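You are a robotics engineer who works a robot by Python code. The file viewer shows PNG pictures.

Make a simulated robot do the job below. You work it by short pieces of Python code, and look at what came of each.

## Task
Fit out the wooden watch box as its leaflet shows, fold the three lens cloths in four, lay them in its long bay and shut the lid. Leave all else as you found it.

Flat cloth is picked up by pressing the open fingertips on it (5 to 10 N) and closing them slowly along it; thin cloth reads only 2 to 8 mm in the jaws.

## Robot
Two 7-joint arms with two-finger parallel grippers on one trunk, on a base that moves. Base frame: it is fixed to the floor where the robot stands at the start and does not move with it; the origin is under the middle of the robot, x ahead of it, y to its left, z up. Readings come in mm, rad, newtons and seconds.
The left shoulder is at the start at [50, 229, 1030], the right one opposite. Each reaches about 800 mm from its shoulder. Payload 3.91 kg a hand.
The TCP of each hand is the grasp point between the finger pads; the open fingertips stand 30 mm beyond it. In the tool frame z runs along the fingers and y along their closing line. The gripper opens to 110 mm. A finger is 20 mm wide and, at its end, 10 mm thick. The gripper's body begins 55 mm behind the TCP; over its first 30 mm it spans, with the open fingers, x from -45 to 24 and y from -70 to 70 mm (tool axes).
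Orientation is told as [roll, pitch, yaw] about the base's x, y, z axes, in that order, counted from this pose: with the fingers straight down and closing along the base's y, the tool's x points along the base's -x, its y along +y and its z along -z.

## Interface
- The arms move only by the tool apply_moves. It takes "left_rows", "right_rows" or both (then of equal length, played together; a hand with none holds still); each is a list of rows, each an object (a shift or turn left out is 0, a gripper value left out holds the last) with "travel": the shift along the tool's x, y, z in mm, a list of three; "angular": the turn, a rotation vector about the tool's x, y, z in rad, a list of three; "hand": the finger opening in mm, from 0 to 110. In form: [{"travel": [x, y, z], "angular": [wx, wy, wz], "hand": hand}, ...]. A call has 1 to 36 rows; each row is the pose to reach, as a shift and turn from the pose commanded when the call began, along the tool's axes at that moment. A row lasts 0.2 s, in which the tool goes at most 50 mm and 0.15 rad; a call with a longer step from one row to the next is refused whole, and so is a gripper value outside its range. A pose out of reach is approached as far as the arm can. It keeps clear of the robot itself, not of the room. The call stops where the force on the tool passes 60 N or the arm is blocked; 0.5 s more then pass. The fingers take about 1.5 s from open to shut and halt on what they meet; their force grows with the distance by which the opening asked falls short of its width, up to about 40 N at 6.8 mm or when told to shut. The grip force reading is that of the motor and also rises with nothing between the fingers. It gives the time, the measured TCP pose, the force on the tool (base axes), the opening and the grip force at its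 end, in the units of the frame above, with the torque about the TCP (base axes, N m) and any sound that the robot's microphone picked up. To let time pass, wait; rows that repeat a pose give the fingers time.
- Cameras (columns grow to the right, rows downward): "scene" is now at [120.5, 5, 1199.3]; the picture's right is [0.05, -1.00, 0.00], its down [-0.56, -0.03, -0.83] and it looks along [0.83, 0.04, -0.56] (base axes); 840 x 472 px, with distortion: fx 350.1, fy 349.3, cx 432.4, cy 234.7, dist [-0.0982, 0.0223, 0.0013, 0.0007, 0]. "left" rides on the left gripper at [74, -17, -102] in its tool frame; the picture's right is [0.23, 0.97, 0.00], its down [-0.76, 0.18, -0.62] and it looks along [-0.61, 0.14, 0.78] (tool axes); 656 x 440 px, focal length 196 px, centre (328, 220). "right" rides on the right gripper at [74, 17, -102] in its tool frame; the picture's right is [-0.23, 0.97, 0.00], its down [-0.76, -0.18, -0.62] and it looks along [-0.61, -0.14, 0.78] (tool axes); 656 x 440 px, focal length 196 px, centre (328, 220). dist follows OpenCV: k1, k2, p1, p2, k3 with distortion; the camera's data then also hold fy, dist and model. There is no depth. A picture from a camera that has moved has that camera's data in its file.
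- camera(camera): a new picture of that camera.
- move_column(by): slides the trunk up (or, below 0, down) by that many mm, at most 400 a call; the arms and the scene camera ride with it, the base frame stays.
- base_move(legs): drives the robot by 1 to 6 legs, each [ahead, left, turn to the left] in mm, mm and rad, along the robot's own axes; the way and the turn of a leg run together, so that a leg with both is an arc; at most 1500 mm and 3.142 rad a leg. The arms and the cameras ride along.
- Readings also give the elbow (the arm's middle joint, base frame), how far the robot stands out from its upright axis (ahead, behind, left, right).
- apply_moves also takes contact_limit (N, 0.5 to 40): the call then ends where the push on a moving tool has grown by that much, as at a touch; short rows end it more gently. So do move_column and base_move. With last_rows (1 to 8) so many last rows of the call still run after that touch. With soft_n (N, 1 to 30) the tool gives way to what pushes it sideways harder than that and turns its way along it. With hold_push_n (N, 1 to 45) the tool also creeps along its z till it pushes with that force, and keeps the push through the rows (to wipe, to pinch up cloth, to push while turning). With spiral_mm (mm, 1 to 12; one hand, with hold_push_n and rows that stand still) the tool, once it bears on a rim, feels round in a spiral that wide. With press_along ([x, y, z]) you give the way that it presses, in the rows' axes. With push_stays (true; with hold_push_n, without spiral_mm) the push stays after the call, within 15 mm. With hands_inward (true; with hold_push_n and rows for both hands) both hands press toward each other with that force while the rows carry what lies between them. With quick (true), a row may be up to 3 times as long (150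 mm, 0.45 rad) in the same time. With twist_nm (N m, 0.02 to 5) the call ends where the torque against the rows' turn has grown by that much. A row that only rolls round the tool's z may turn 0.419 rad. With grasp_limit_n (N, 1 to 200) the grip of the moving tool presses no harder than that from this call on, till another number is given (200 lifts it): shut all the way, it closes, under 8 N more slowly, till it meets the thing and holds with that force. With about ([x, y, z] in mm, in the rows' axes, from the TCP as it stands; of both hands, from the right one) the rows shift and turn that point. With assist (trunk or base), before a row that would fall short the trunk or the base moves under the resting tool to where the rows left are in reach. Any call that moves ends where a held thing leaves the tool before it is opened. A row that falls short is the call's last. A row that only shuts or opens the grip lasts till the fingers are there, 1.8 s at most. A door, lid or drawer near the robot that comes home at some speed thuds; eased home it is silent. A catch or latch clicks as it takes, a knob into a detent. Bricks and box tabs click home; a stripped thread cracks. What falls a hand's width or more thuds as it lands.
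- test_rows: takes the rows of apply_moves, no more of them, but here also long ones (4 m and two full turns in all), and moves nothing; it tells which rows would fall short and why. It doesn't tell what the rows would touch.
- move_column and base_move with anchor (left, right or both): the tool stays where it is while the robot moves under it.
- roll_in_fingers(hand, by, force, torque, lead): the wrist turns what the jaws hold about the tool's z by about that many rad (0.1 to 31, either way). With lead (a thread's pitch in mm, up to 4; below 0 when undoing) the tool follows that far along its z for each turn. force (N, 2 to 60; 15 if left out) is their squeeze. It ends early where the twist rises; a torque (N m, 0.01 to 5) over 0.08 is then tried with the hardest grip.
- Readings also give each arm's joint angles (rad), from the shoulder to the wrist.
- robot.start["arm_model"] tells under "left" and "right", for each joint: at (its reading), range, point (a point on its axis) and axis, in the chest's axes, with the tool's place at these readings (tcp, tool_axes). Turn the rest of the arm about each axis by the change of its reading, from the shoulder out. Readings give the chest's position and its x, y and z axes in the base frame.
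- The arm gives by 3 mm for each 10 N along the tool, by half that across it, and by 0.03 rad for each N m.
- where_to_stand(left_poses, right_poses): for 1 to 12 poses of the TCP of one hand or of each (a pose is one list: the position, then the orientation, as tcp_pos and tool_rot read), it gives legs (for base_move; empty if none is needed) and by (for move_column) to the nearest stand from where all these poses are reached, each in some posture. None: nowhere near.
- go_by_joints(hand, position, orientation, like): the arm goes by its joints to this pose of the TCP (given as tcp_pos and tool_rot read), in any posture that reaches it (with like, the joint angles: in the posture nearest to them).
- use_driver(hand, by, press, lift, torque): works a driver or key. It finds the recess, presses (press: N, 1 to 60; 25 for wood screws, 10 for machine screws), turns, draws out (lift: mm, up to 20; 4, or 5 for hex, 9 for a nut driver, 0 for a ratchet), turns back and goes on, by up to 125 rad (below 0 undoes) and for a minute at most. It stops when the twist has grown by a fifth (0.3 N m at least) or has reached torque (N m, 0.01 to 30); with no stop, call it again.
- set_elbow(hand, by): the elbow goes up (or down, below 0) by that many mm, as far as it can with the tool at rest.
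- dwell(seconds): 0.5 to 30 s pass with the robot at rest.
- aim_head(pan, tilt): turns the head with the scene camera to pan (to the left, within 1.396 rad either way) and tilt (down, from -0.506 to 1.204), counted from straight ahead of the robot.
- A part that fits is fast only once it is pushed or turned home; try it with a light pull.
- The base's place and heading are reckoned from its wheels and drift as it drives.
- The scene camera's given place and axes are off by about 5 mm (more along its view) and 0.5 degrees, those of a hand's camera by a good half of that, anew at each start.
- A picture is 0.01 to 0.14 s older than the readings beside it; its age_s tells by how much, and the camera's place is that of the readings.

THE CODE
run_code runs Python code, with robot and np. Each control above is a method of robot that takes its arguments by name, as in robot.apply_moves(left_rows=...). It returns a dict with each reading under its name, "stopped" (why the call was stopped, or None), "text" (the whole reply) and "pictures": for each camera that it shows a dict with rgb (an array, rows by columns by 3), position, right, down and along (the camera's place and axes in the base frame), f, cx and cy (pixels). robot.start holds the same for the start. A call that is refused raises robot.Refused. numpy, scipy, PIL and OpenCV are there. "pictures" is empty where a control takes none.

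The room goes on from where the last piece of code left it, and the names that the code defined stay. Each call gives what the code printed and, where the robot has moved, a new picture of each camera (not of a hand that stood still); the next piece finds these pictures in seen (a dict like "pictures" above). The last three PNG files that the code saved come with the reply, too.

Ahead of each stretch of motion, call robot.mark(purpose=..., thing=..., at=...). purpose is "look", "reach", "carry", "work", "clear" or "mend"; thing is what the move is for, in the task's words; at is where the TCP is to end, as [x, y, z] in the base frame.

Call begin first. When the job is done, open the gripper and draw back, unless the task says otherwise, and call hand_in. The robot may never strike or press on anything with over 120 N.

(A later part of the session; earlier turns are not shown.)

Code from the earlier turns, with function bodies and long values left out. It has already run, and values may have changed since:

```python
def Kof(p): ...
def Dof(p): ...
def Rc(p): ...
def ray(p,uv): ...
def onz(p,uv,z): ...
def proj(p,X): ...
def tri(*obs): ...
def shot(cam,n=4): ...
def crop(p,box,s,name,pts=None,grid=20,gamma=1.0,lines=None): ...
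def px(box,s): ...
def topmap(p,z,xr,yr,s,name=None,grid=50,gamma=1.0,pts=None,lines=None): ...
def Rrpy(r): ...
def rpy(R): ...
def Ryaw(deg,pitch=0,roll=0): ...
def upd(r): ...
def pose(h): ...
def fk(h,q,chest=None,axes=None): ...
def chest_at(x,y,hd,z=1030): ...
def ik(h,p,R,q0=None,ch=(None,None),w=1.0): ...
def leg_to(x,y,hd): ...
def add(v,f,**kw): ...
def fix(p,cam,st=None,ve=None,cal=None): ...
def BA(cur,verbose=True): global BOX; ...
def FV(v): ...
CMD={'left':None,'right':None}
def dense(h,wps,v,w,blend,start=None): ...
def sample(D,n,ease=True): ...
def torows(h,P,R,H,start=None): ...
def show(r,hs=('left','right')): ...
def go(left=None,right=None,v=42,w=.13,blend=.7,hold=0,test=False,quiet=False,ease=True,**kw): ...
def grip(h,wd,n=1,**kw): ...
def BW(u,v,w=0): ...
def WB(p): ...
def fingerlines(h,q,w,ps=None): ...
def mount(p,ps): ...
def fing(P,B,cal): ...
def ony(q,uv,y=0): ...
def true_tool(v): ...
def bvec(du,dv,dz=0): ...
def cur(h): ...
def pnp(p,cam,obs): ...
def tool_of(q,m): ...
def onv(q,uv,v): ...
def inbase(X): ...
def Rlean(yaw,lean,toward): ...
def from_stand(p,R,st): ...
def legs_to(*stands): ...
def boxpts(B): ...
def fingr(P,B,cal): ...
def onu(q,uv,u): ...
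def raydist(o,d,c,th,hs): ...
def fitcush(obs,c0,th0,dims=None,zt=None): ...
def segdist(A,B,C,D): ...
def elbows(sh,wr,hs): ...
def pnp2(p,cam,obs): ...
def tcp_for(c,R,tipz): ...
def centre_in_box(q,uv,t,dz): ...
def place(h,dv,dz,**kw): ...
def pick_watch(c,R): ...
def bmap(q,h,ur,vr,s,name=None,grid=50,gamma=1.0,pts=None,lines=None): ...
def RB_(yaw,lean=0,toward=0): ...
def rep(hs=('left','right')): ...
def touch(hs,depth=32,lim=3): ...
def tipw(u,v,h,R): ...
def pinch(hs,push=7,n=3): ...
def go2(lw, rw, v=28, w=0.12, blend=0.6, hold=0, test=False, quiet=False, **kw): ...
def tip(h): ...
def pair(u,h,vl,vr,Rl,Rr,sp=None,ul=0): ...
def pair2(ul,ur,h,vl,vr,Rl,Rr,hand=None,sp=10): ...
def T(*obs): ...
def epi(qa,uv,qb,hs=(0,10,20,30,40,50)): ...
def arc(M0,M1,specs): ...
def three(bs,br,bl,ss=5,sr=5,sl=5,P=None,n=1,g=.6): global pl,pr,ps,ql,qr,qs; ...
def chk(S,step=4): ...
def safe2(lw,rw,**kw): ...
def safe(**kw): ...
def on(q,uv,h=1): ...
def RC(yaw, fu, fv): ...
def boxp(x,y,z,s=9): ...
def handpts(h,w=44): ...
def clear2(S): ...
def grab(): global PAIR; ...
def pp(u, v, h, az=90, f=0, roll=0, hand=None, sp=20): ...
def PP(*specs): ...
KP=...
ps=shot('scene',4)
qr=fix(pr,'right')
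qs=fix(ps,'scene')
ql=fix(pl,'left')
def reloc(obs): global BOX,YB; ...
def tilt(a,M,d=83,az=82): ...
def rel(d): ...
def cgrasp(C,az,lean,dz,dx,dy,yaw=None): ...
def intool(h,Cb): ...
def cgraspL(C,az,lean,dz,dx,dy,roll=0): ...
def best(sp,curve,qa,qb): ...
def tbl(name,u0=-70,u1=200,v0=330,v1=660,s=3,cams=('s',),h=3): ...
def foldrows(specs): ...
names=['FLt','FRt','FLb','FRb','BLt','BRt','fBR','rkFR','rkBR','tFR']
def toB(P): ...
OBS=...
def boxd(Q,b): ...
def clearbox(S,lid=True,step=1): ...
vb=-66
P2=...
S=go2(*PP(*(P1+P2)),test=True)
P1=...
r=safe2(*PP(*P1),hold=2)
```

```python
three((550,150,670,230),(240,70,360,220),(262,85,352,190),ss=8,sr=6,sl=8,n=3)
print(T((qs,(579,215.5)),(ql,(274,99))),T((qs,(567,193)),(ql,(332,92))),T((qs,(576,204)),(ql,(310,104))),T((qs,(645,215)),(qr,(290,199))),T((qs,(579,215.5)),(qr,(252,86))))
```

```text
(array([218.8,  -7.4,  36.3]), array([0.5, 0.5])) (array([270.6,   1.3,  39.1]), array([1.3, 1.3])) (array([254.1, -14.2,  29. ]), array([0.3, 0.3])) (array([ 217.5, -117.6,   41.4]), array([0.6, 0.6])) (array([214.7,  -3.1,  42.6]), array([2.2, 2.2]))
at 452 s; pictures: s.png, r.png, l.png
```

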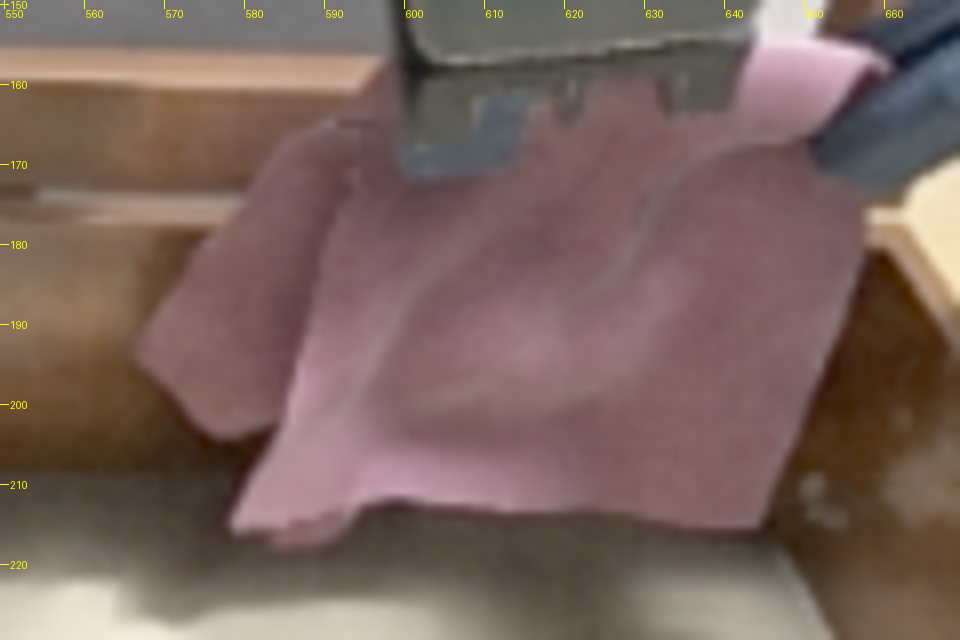

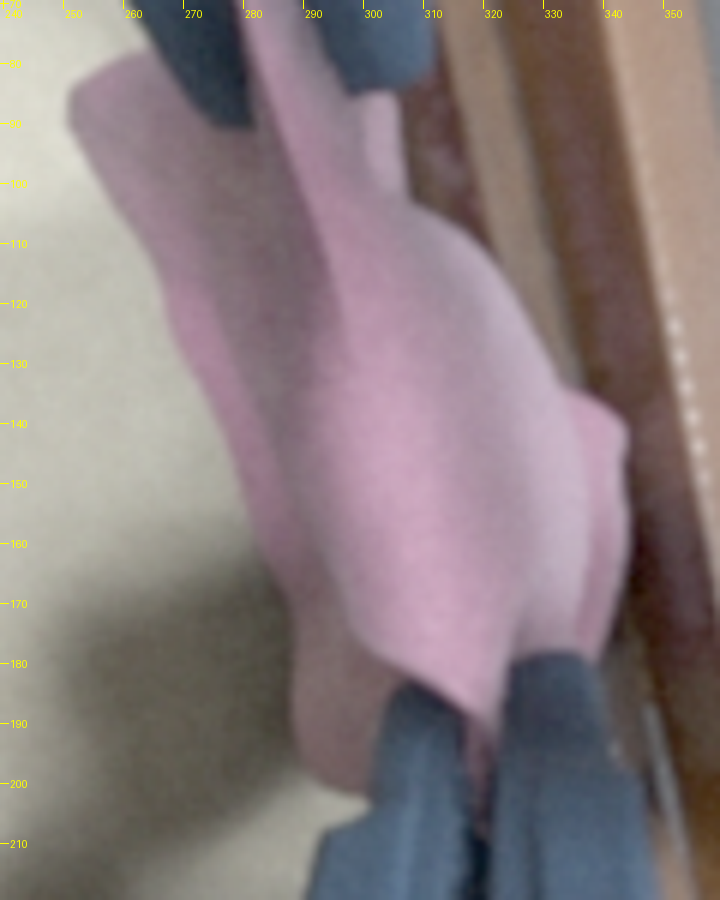

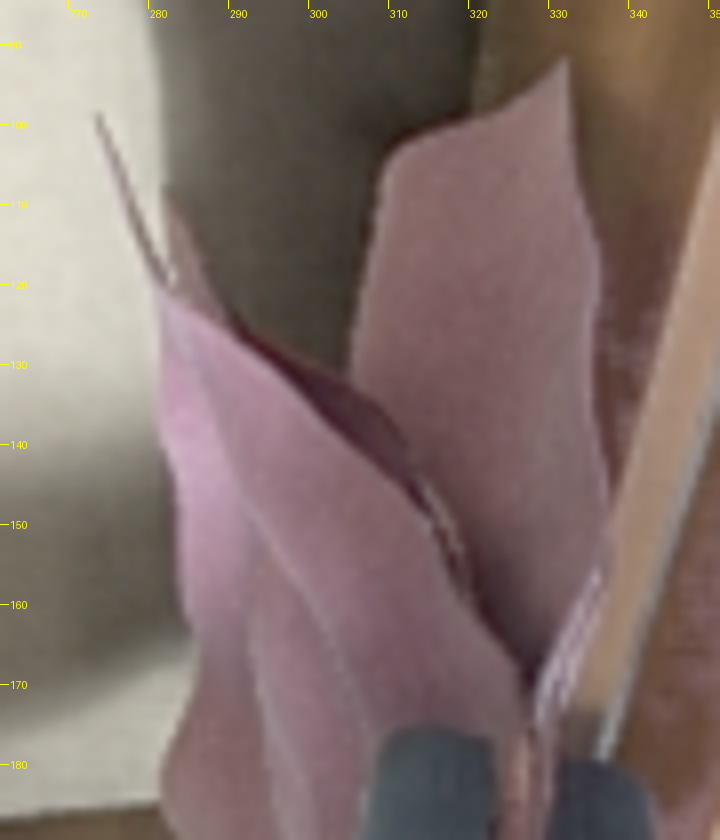

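```python
P2=[(255,vb,114,88,-29,0,0,8),(252,vb,101,88,-30,0,0,7),(228,vb,89,88,-27,0,0,9),(208,vb,77,88,-23,0,0,9)]
P3=[(188,vb,62,88,-18,0,0,10),(161,vb,33,88,-9,0,0,10),(153,vb,23,88,-6,0,0,6)]
S=go2(*PP(*(P2+P3)),test=True);clearbox(S)
r=safe2(*PP(*P2),hold=1)
three((520,140,700,290),(220,40,440,260),(240,60,420,260),ss=5.5,sr=4,sl=4.5,n=2)
```

```text
19 rows; every row is in reach
left {'lw': (50, 18), 'rw': (115, 18), 'fw': (72, 18), 'bw': (26, 5), 'long': (34, 18), 'watch': (20, 18), 'floor': (11, 18), 'lid': (15, 3)}
right {'lw': (224, 18), 'rw': (9, 18), 'fw': (65, 18), 'bw': (27, 5), 'long': (31, 18), 'watch': (18, 18), 'floor': (10, 18), 'lid': (18, 3)}
t 454.7 stopped: None
  left [713.8, -127.7, 852.4] [  23.7  -15.7 -107.2] F [-0.5, 0.7, 0.0] T [-0.1, -0.09, 0.01] w 3.5 g 6.4 q [ 1.91 -0.3  -2.09  1.14 -1.36  0.82  3.  ] el [609.0, 219.0, 1120.9]
  right [696.7, -228.5, 851.6] [ 24.4  19.5 -92. ] F [0.2, 0.5, -0.1] T [-0.03, 0.0, -0.01] w 3.3 g 4.8 q [ 1.25  1.17 -1.22  1.74 -1.53  1.13 -1.18] el [325.9, -359.1, 996.0]
   ["left joints allow a turn about the tool's z of: [5.934, 0.0]", "right joints allow a turn about the tool's z of: [4.189, -1.745]", 'stops so far: 1']
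at 455 s; pictures: scene, right, left, s.png, r.png, l.png
```

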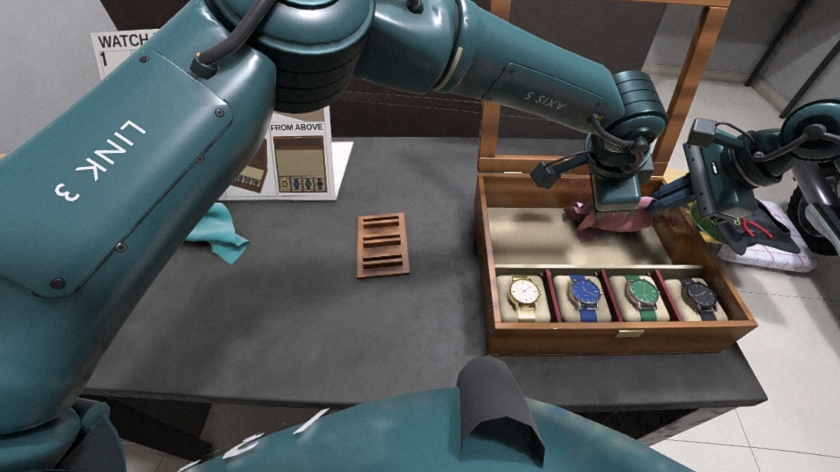

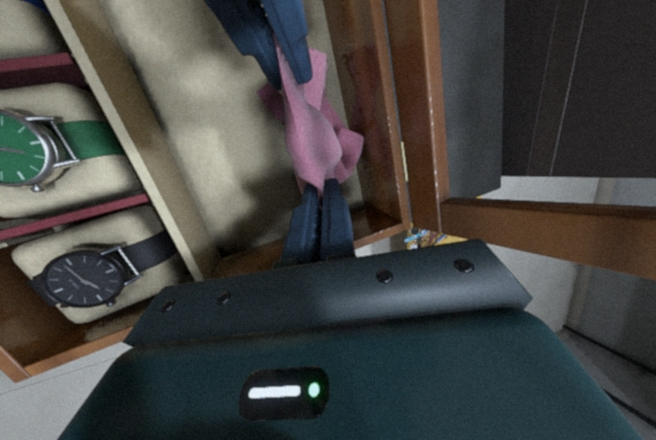

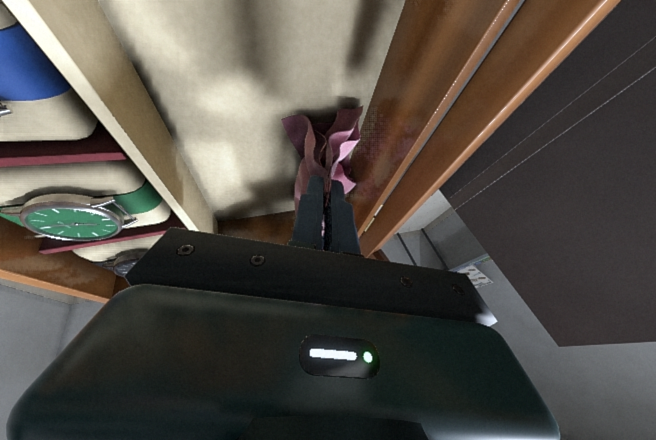

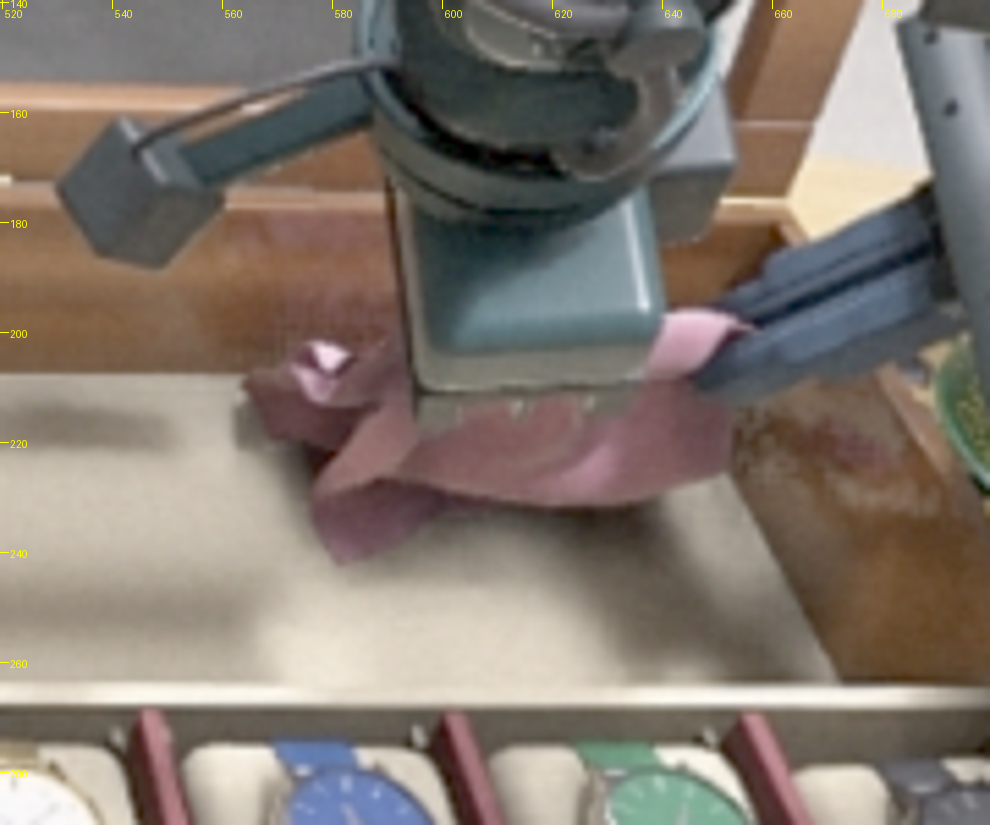

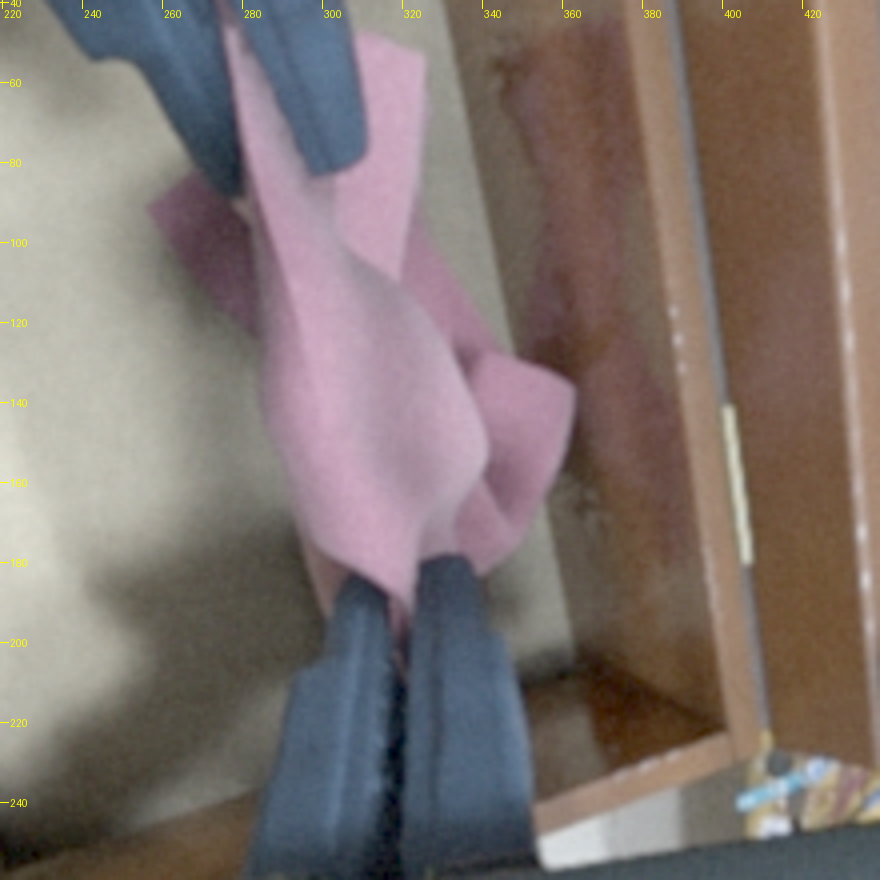

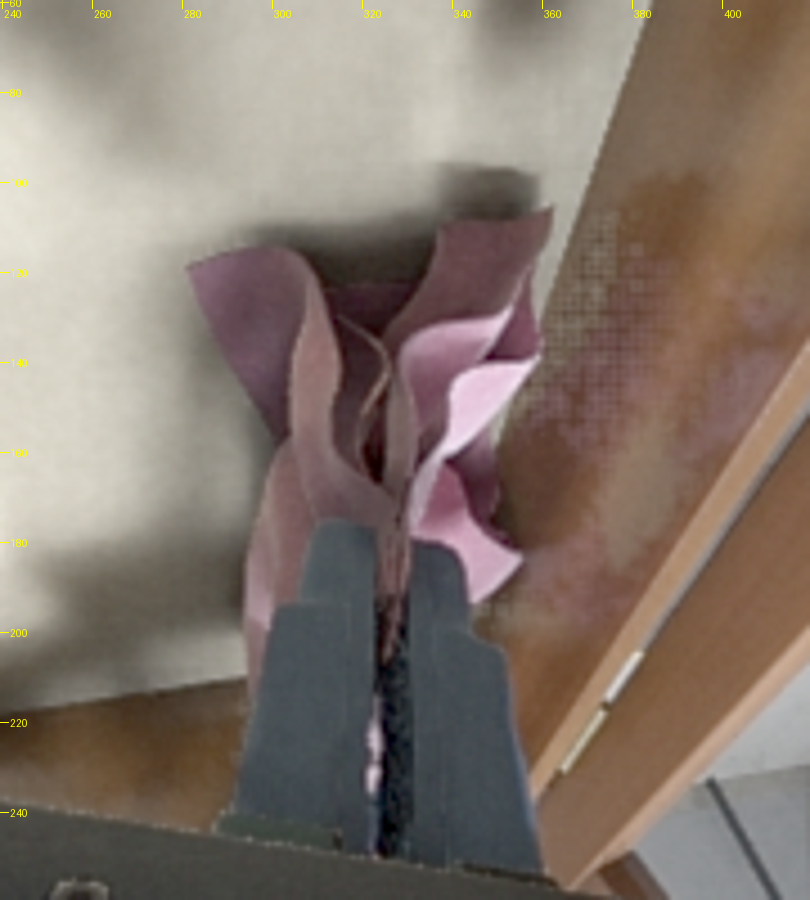

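```python
three((550,185,670,255),(240,40,380,220),(270,95,375,205),ss=8,sr=5,sl=8,n=4)
print('dog-ear',T((qs,(582,242)),(ql,(281,119)),(qr,(257,91))),'bend',T((qs,(576.5,229)),(ql,(304,116))))
print('back',T((qs,(564,209)),(ql,(362,106))),T((qs,(570,218)),(ql,(338,110))),T((qs,(578,202)),(ql,(359,139))))
print('R back', T((qr,(363,138)),(ql,(355,184))))
rep();print(tip('left'),tip('right'))
```

```text
dog-ear (array([189.7, -13.4,   5.7]), array([1.7, 2.2, 1.2])) bend (array([210.1,  -7.8,  12.5]), array([0.7, 0.7]))
back (array([270.8,  -5. ,   0.4]), array([0.3, 0.3])) (array([245.4,  -8.3,   2.7]), array([0.9, 0.9])) (array([260.7, -20.4,  27.7]), array([0.3, 0.3]))
R back (array([270.3, -75.9,  35.4]), array([1.2, 1.2]))
left box [198.4 -16.1 103.5] yaw 261.0 w 3.5 F [-0.5, 0.7, 0.0] el [ 45. 312. 372.]
right box [ 195.8 -118.3  102.7] yaw 276.2 w 3.3 F [0.2, 0.5, -0.1] el [-153. -300.  247.]
[209.131 -25.326  77.035] [ 207.127 -107.887   76.93 ]
at 455 s; pictures: s.png, r.png, l.png
```

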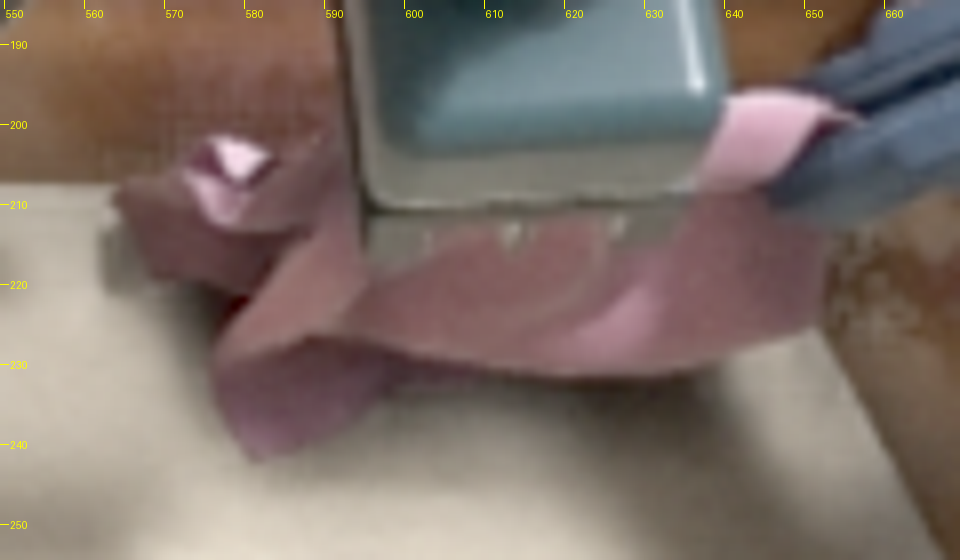

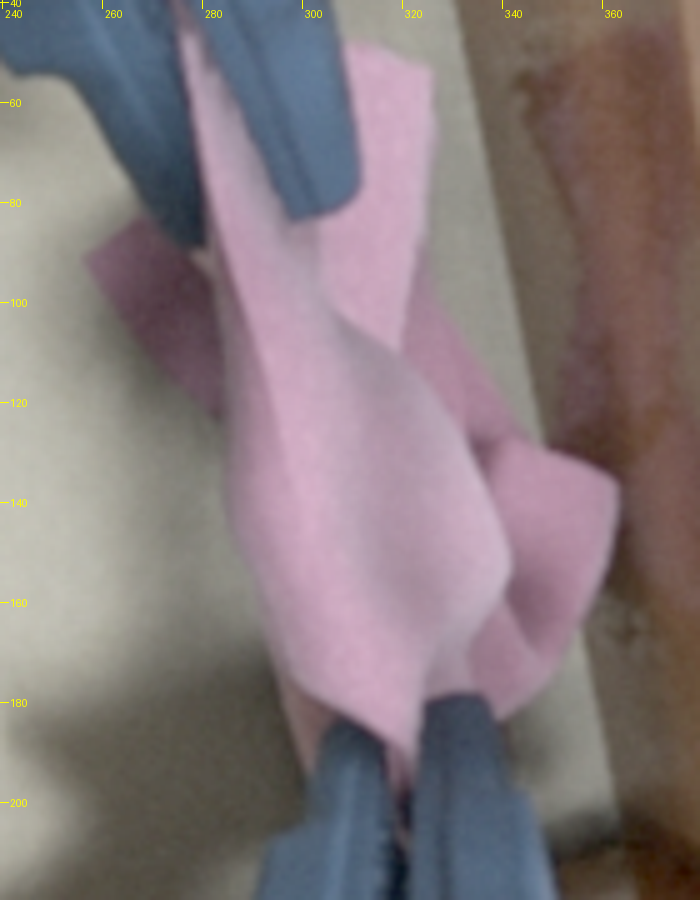

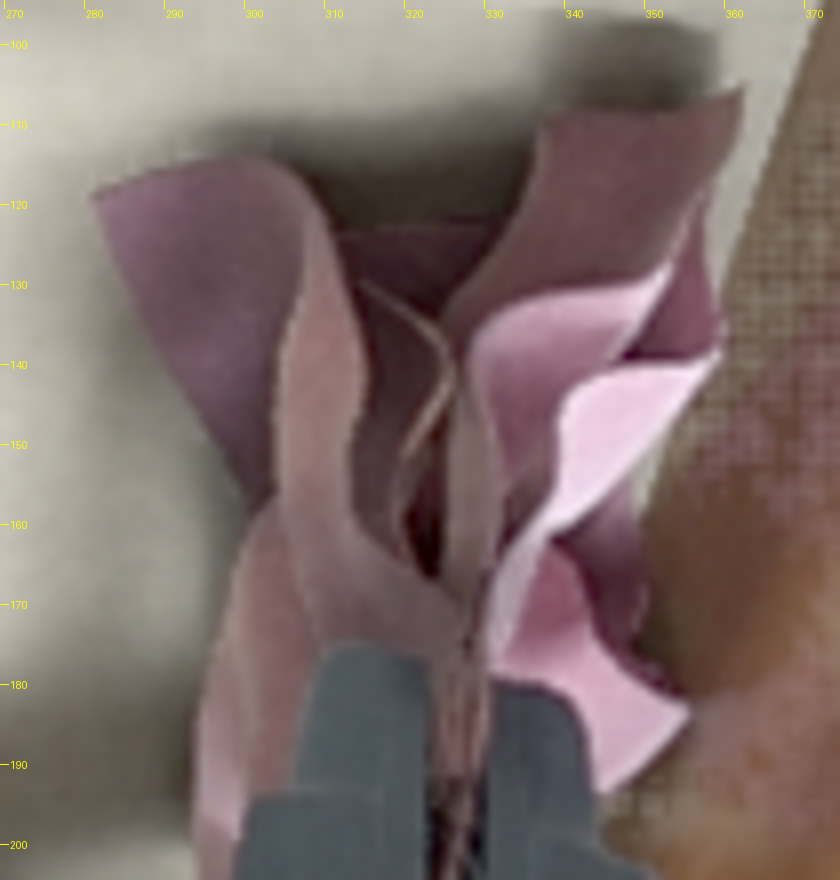

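```python
az=86
Q1=[(205,vb,130,az,-15,0,0,16),(150,vb,183,az,-10,0,0,22),(40,vb,183,az,-3,0,0,24),(-30,vb,165,az,3,0,0,18),(-32,vb,138,az,5,0,0,12)]
Q2=[(10,vb,130,az,6,0,0,14),(70,vb,117,az,6,0,0,16),(120,vb,95,az,6,0,0,14),(152,vb,70,az,5,0,0,12)]
Q3=[(178,vb,50,az,1,0,0,10),(194,vb,32,az,-3,0,0,8),(198,vb,23,az,-4,0,0,6)]
S=go2(*PP(*(Q1+Q2+Q3)),test=True);chk(S,4);clearbox(S)
```

```text
41 rows; every row is in reach
left 0 [209. -25.  85.] [ 1.91 -0.29 -2.07  1.12 -1.33  0.85  2.96] 0.0 [ 46. 314. 373.]
left 4 [190. -25. 147.] [ 1.95 -0.26 -1.9   1.04 -1.15  1.06  2.78] 0.0 [ 45. 323. 387.]
left 8 [113. -25. 183.] [ 2.06 -0.22 -1.81  1.23 -1.06  1.12  2.94] 0.0 [ 34. 335. 421.]
left 12 [ 23. -25. 178.] [ 2.31 -0.27 -1.93  1.44 -0.7   0.93  2.98] 0.0 [-10. 325. 477.]
left 16 [-28. -25. 151.] [ 2.37 -0.32 -1.97  1.54 -0.54  0.81  2.98] 0.0 [-26. 311. 485.]
left 20 [ 10. -25. 130.] [ 2.24 -0.32 -2.03  1.44 -0.56  0.85  2.89] 0.0 [ -2. 311. 458.]
left 24 [ 70. -25. 117.] [ 2.11 -0.31 -2.09  1.24 -0.57  0.95  2.75] 0.0 [ 20. 311. 425.]
left 28 [121. -25.  95.] [ 1.98 -0.34 -2.13  1.03 -0.59  1.03  2.62] 0.0 [ 34. 303. 388.]
left 32 [159. -25.  67.] [ 1.86 -0.38 -2.18  0.85 -0.62  1.06  2.53] 0.0 [ 39. 292. 355.]
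left 36 [188. -25.  42.] [ 1.77 -0.38 -2.16  0.78 -0.78  1.02  2.52] 0.0 [ 44. 290. 329.]
left 40 [201. -25.  23.] [ 1.72 -0.38 -2.15  0.76 -0.88  0.97  2.54] 0.0 [ 45. 290. 315.]
left -1 [201. -25.  23.] [ 1.72 -0.38 -2.15  0.76 -0.88  0.97  2.54] 0.0 [ 45. 290. 315.]
right 0 [ 206. -107.   85.] [ 1.27  1.16 -1.22  1.73 -1.51  1.17 -1.16] 0.0 [-150. -299.  249.]
right 4 [ 185. -107.  147.] [ 1.42  1.13 -1.18  1.7  -1.4   1.45 -1.06] 0.0 [-137. -295.  269.]
right 8 [ 107. -107.  183.] [ 1.48  1.27 -1.13  1.88 -1.26  1.6  -0.95] 0.0 [-178. -311.  283.]
right 12 [  17. -107.  178.] [ 1.48  1.49 -1.13  2.11 -1.11  1.63 -0.89] 0.0 [-245. -322.  289.]
right 16 [ -34. -107.  151.] [ 1.44  1.63 -1.17  2.23 -1.06  1.61 -0.9 ] 0.0 [-287. -321.  292.]
right 20 [   4. -107.  130.] [ 1.4   1.49 -1.22  2.11 -1.13  1.6  -0.91] 0.0 [-245. -322.  284.]
right 24 [  65. -107.  117.] [ 1.39  1.3  -1.25  1.9  -1.2   1.6  -0.94] 0.0 [-189. -313.  273.]
right 28 [ 115. -107.   95.] [ 1.38  1.16 -1.28  1.71 -1.26  1.59 -1.  ] 0.0 [-146. -299.  263.]
right 32 [ 153. -107.   67.] [ 1.35  1.06 -1.3   1.57 -1.32  1.53 -1.08] 0.0 [-121. -286.  252.]
right 36 [ 183. -107.   42.] [ 1.31  1.02 -1.31  1.51 -1.38  1.42 -1.14] 0.0 [-112. -280.  243.]
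right 40 [ 195. -107.   23.] [ 1.27  1.01 -1.32  1.5  -1.42  1.34 -1.17] 0.0 [-111. -278.  236.]
right -1 [ 195. -107.   23.] [ 1.27  1.01 -1.32  1.5  -1.42  1.34 -1.17] 0.0 [-111. -278.  236.]
sep [83, 83, 83, 83, 83, 83, 83, 83, 83, 83, 83, 83, 83, 83, 83, 83, 83, 83, 83, 83, 83, 83, 83, 83, 83, 83, 83, 83, 83, 83, 83, 83, 83, 83, 83, 83, 83, 83, 83, 83, 83]
left {'lw': (50, 40), 'rw': (112, 40), 'fw': (50, 21), 'bw': (26, 40), 'long': (33, 29), 'watch': (27, 28), 'floor': (11, 40), 'lid': (11, 40)}
right {'lw': (223, 40), 'rw': (11, 40), 'fw': (48, 22), 'bw': (26, 40), 'long': (28, 30), 'watch': (22, 29), 'floor': (11, 40), 'lid': (24, 40)}
at 455 s; pictures: scene
```

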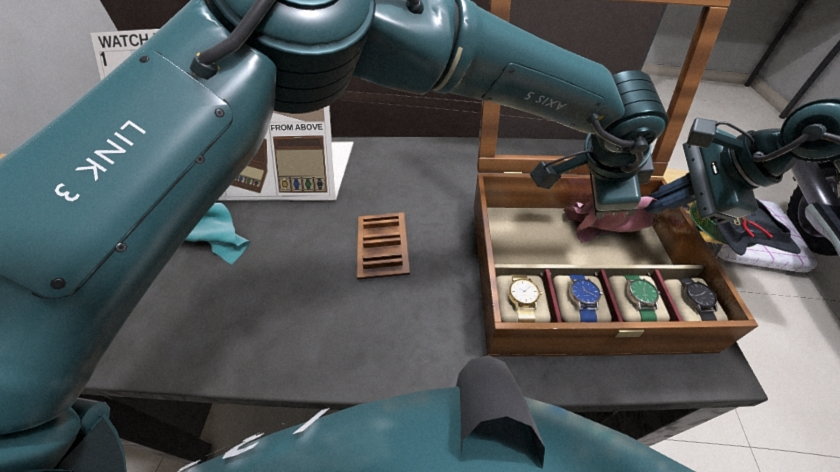

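```python
robot.mark(purpose='mend',thing='pink lens cloth',at=list(BW(-34,vb,168)))
Q1[-1]=(-36,vb,138,az,5,0,0,12);Q1[-2]=(-34,vb,167,az,3,0,0,18)
r=safe2(*PP(*Q1),hold=1)
three((520,200,800,420),(220,40,440,260),(240,60,420,260),ss=3.6,sr=4,sl=4.5,n=2)
```

```text
t 459.1 stopped: None
  left [487.3, -95.8, 915.7] [  -5.1  -17.  -100.8] F [-0.3, 0.4, 0.7] T [-0.04, -0.06, 0.02] w 3.5 g 6.4 q [ 2.34 -0.33 -1.97  1.56 -0.57  0.78  3.01] el [543.0, 225.0, 1227.0]
  right [466.0, -195.5, 915.0] [  -5.2   21.  -104.3] F [-0.8, 0.4, 0.3] T [-0.06, -0.09, -0.07] w 3.3 g 4.4 q [ 1.36  1.64 -1.15  2.25 -1.08  1.58 -0.92] el [185.0, -358.9, 1043.1]
   ["left joints allow a turn about the tool's z of: [6.283, 0.0]", "right joints allow a turn about the tool's z of: [3.84, -2.094]", 'stops so far: 1']
at 460 s; pictures: scene, right, left, s.png, r.png, l.png
```

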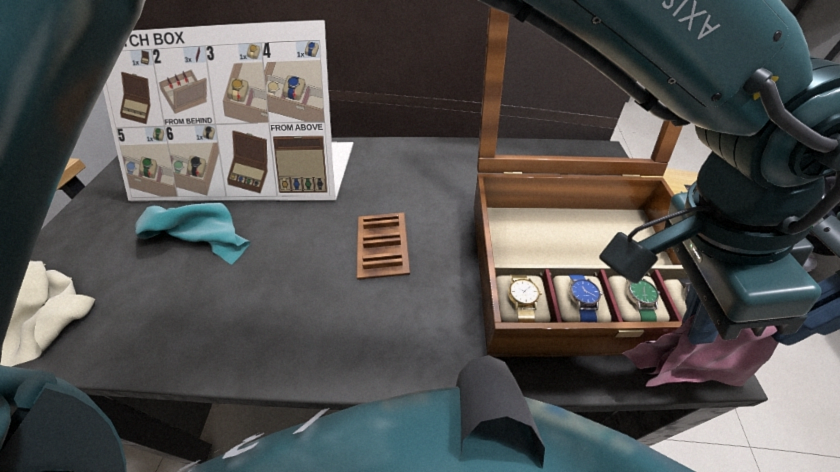

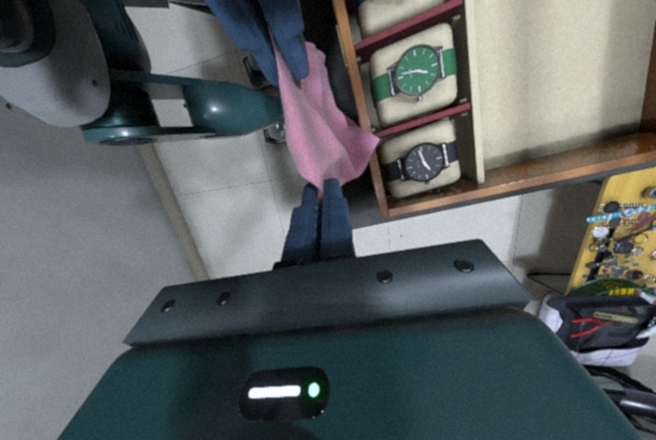

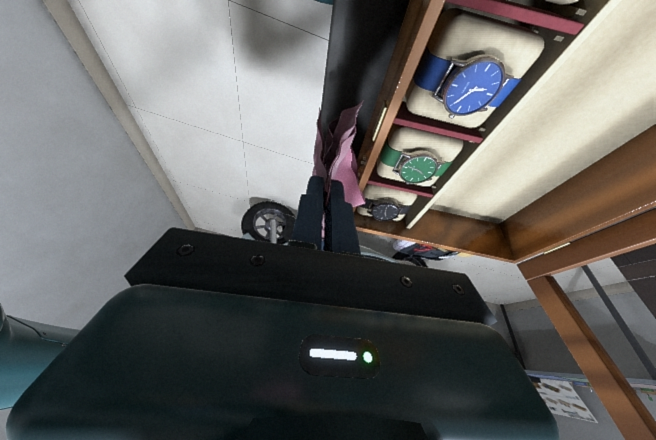

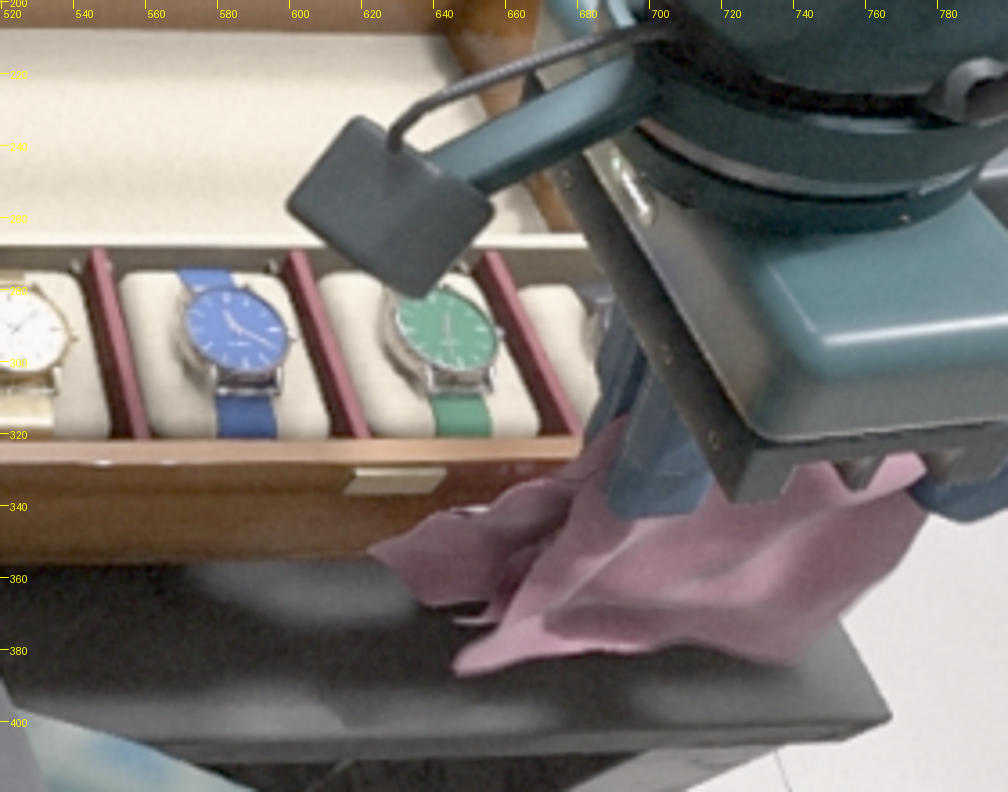

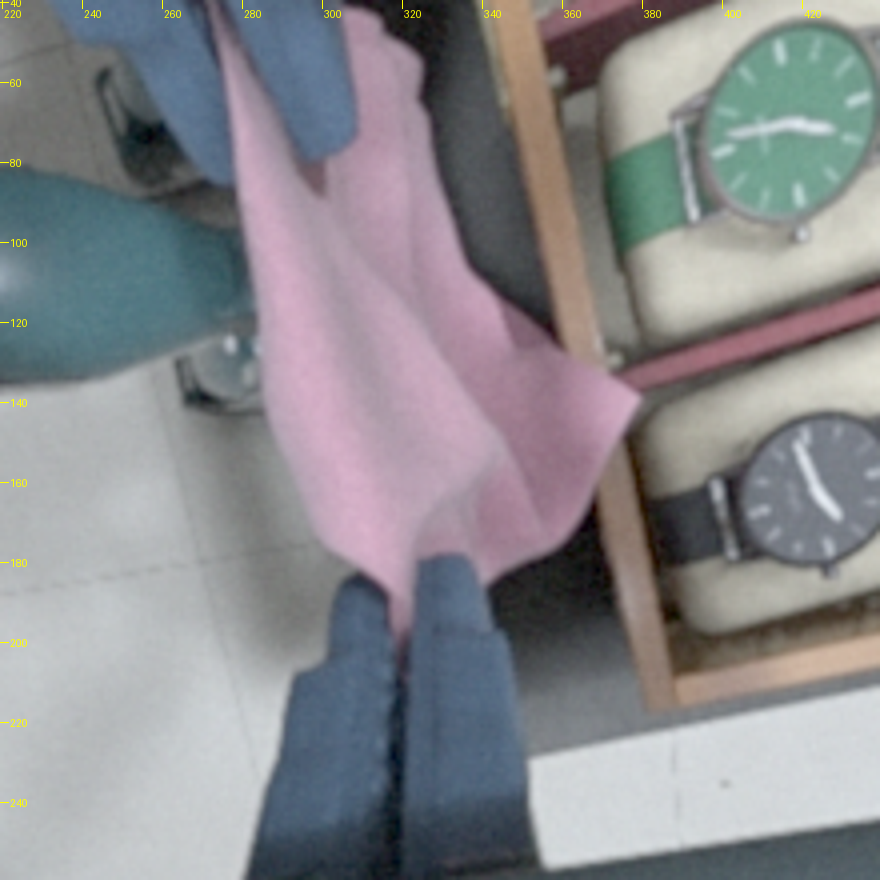

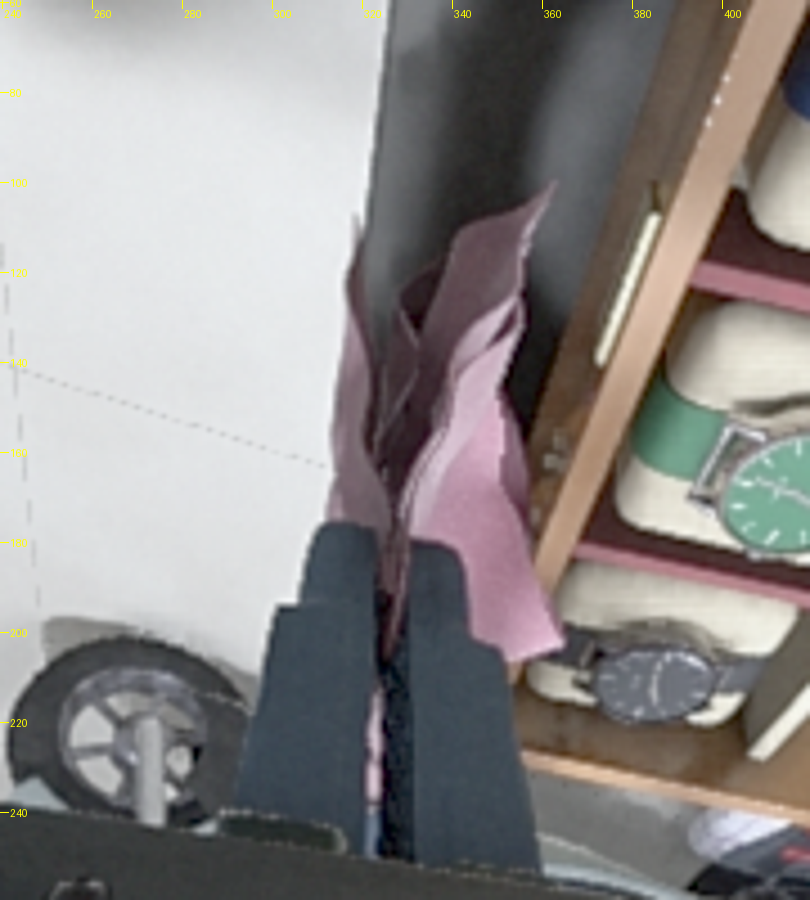

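```python
r=safe2(*PP((-52,vb,132,85,6,0,0,9),(-48,vb,116,85,7,0,0,9)),hold=2)
three((560,260,820,440),(220,40,440,260),(240,60,420,260),ss=3.8,sr=4,sl=4.5,n=2)
```

```text
NOT RUN 8 rows; left hand would fall short: row 3, 4, 5, 6, 7, 8 (row 3: the arm would meet the robot's body; short by 4.0 mm and 0.0 rad; another posture of the arm reaches the last pose; with assist the robot looks for a place from which the rows are in reach)
at 460 s; pictures: scene, s.png, r.png, l.png
```

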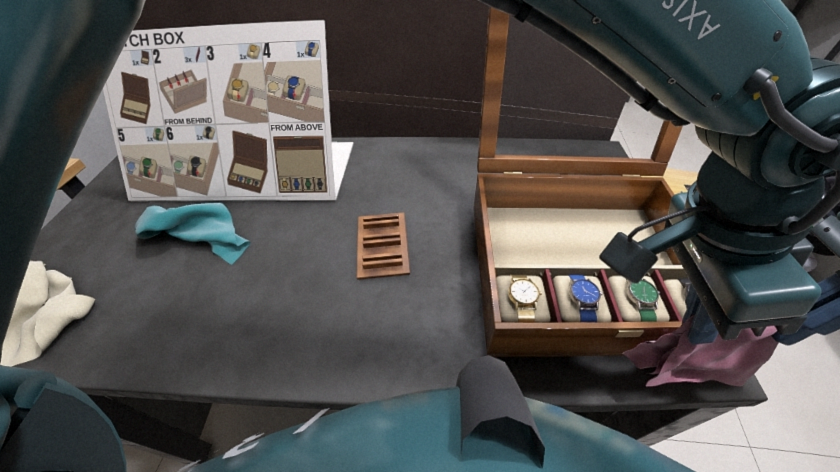

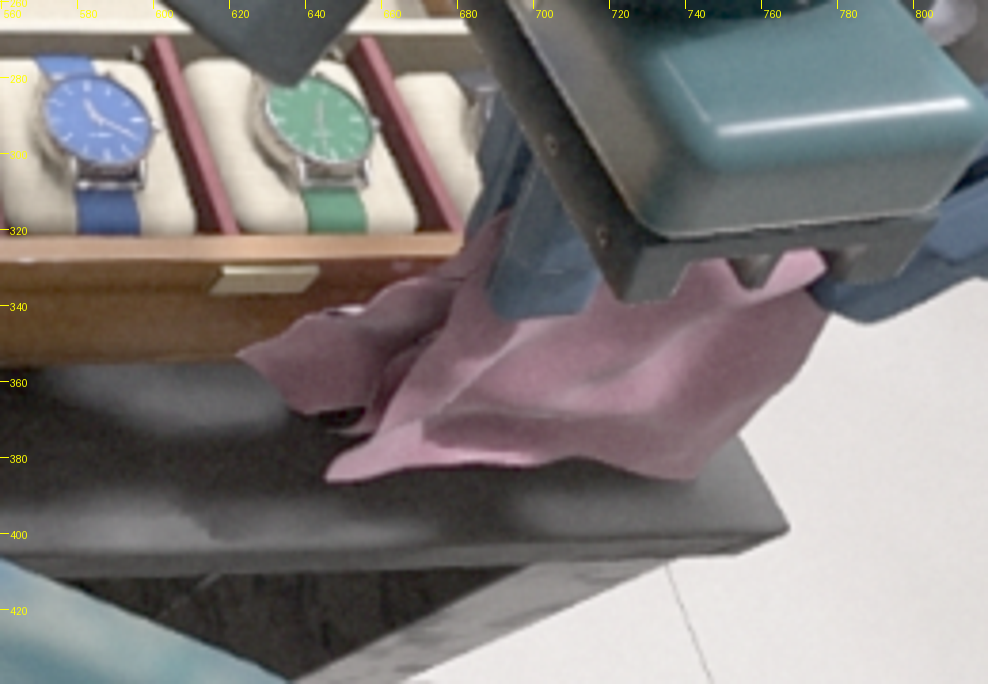

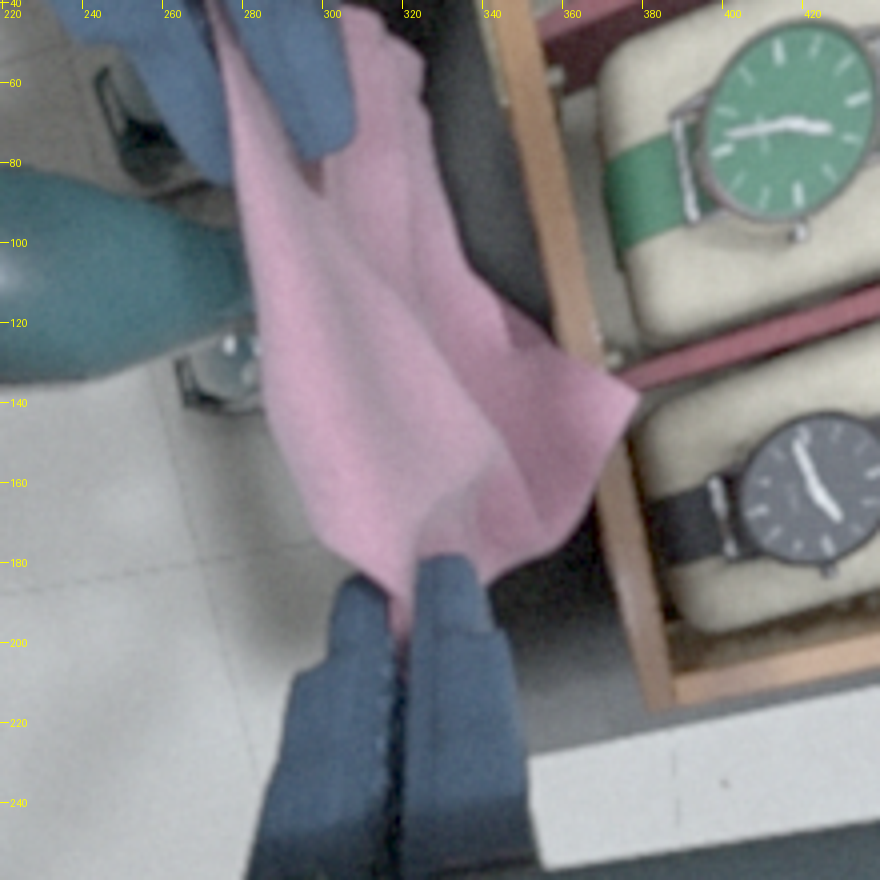

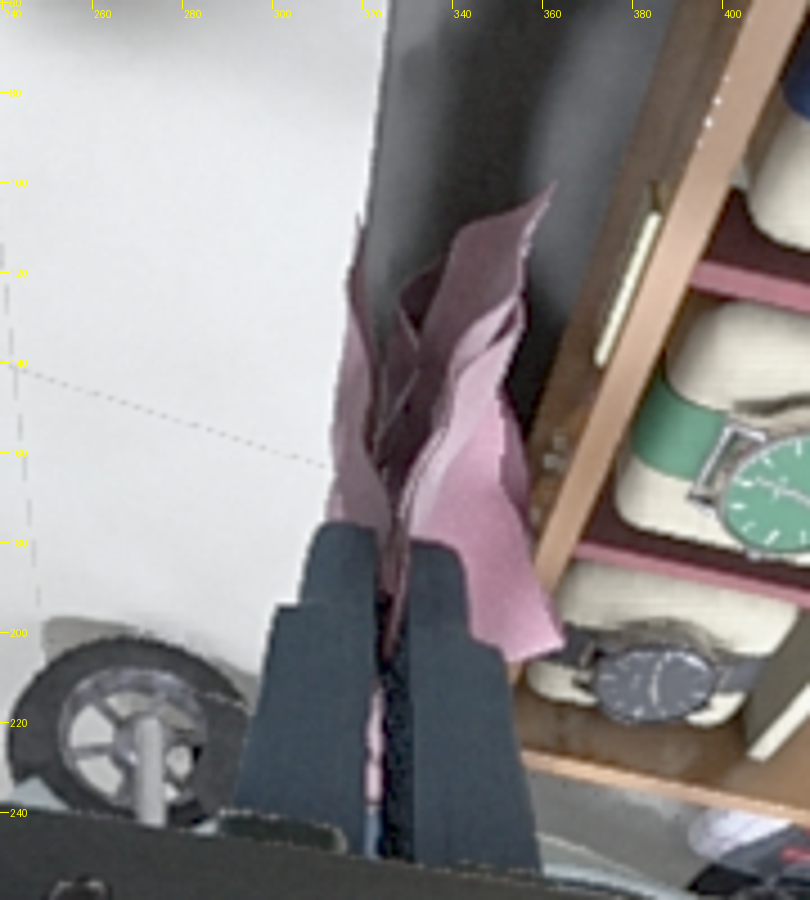

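```python
print(T((qr,(379,139)),(ql,(364,203))),T((qr,(356,176)),(ql,(350,207))))
for spec in [[(-50,vb,136,80,14,0,0,9),(-50,vb,118,80,17,0,0,9)],[(-52,vb+10,136,78,18,0,0,9),(-52,vb+10,118,78,20,0,0,9)]]:
    S=go2(*PP(*spec),test=True)
```

```text
(array([ 12.1, -82.2,  92.9]), array([2.2, 2.2])) (array([  -7.2, -105.9,   85.5]), array([9.9, 9.9]))
6 rows; every row is in reach
6 rows; every row is in reach
at 460 s; pictures: scene
```

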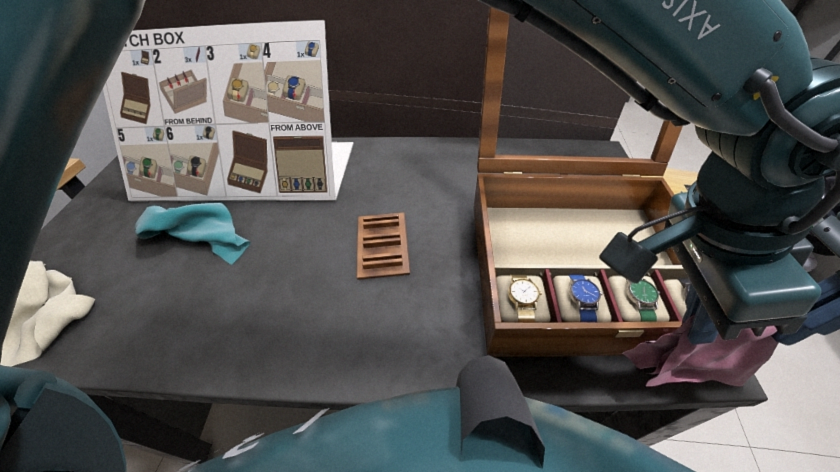

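```python
r=safe2(*PP((-53,vb+5,140,79,16,0,0,9),(-54,vb+5,124,79,19,0,0,9)),hold=3)
three((560,260,820,440),(220,40,440,260),(240,60,420,260),ss=3.8,sr=4,sl=4.5,n=2)
```

```text
t 461.5 stopped: None
  left [482.7, -92.3, 900.1] [ -19.8  -16.1 -103.6] F [0.1, 0.4, 0.8] T [-0.05, -0.03, 0.03] w 3.5 g 7.0 q [ 2.1  -0.3  -1.94  1.42 -0.5   0.98  2.8 ] el [584.7, 221.9, 1174.1]
  right [449.7, -189.6, 898.9] [ -20.4   19.9 -116.6] F [-1.1, 0.4, 0.0] T [-0.05, -0.11, -0.1] w 3.3 g 4.0 q [ 1.3   1.61 -1.18  2.2  -1.    1.65 -0.76] el [195.0, -362.0, 1039.1]
   ["left joints allow a turn about the tool's z of: [6.109, -0.175]", "right joints allow a turn about the tool's z of: [3.665, -2.094]", 'stops so far: 1']
at 462 s; pictures: scene, right, left, s.png, r.png, l.png
```

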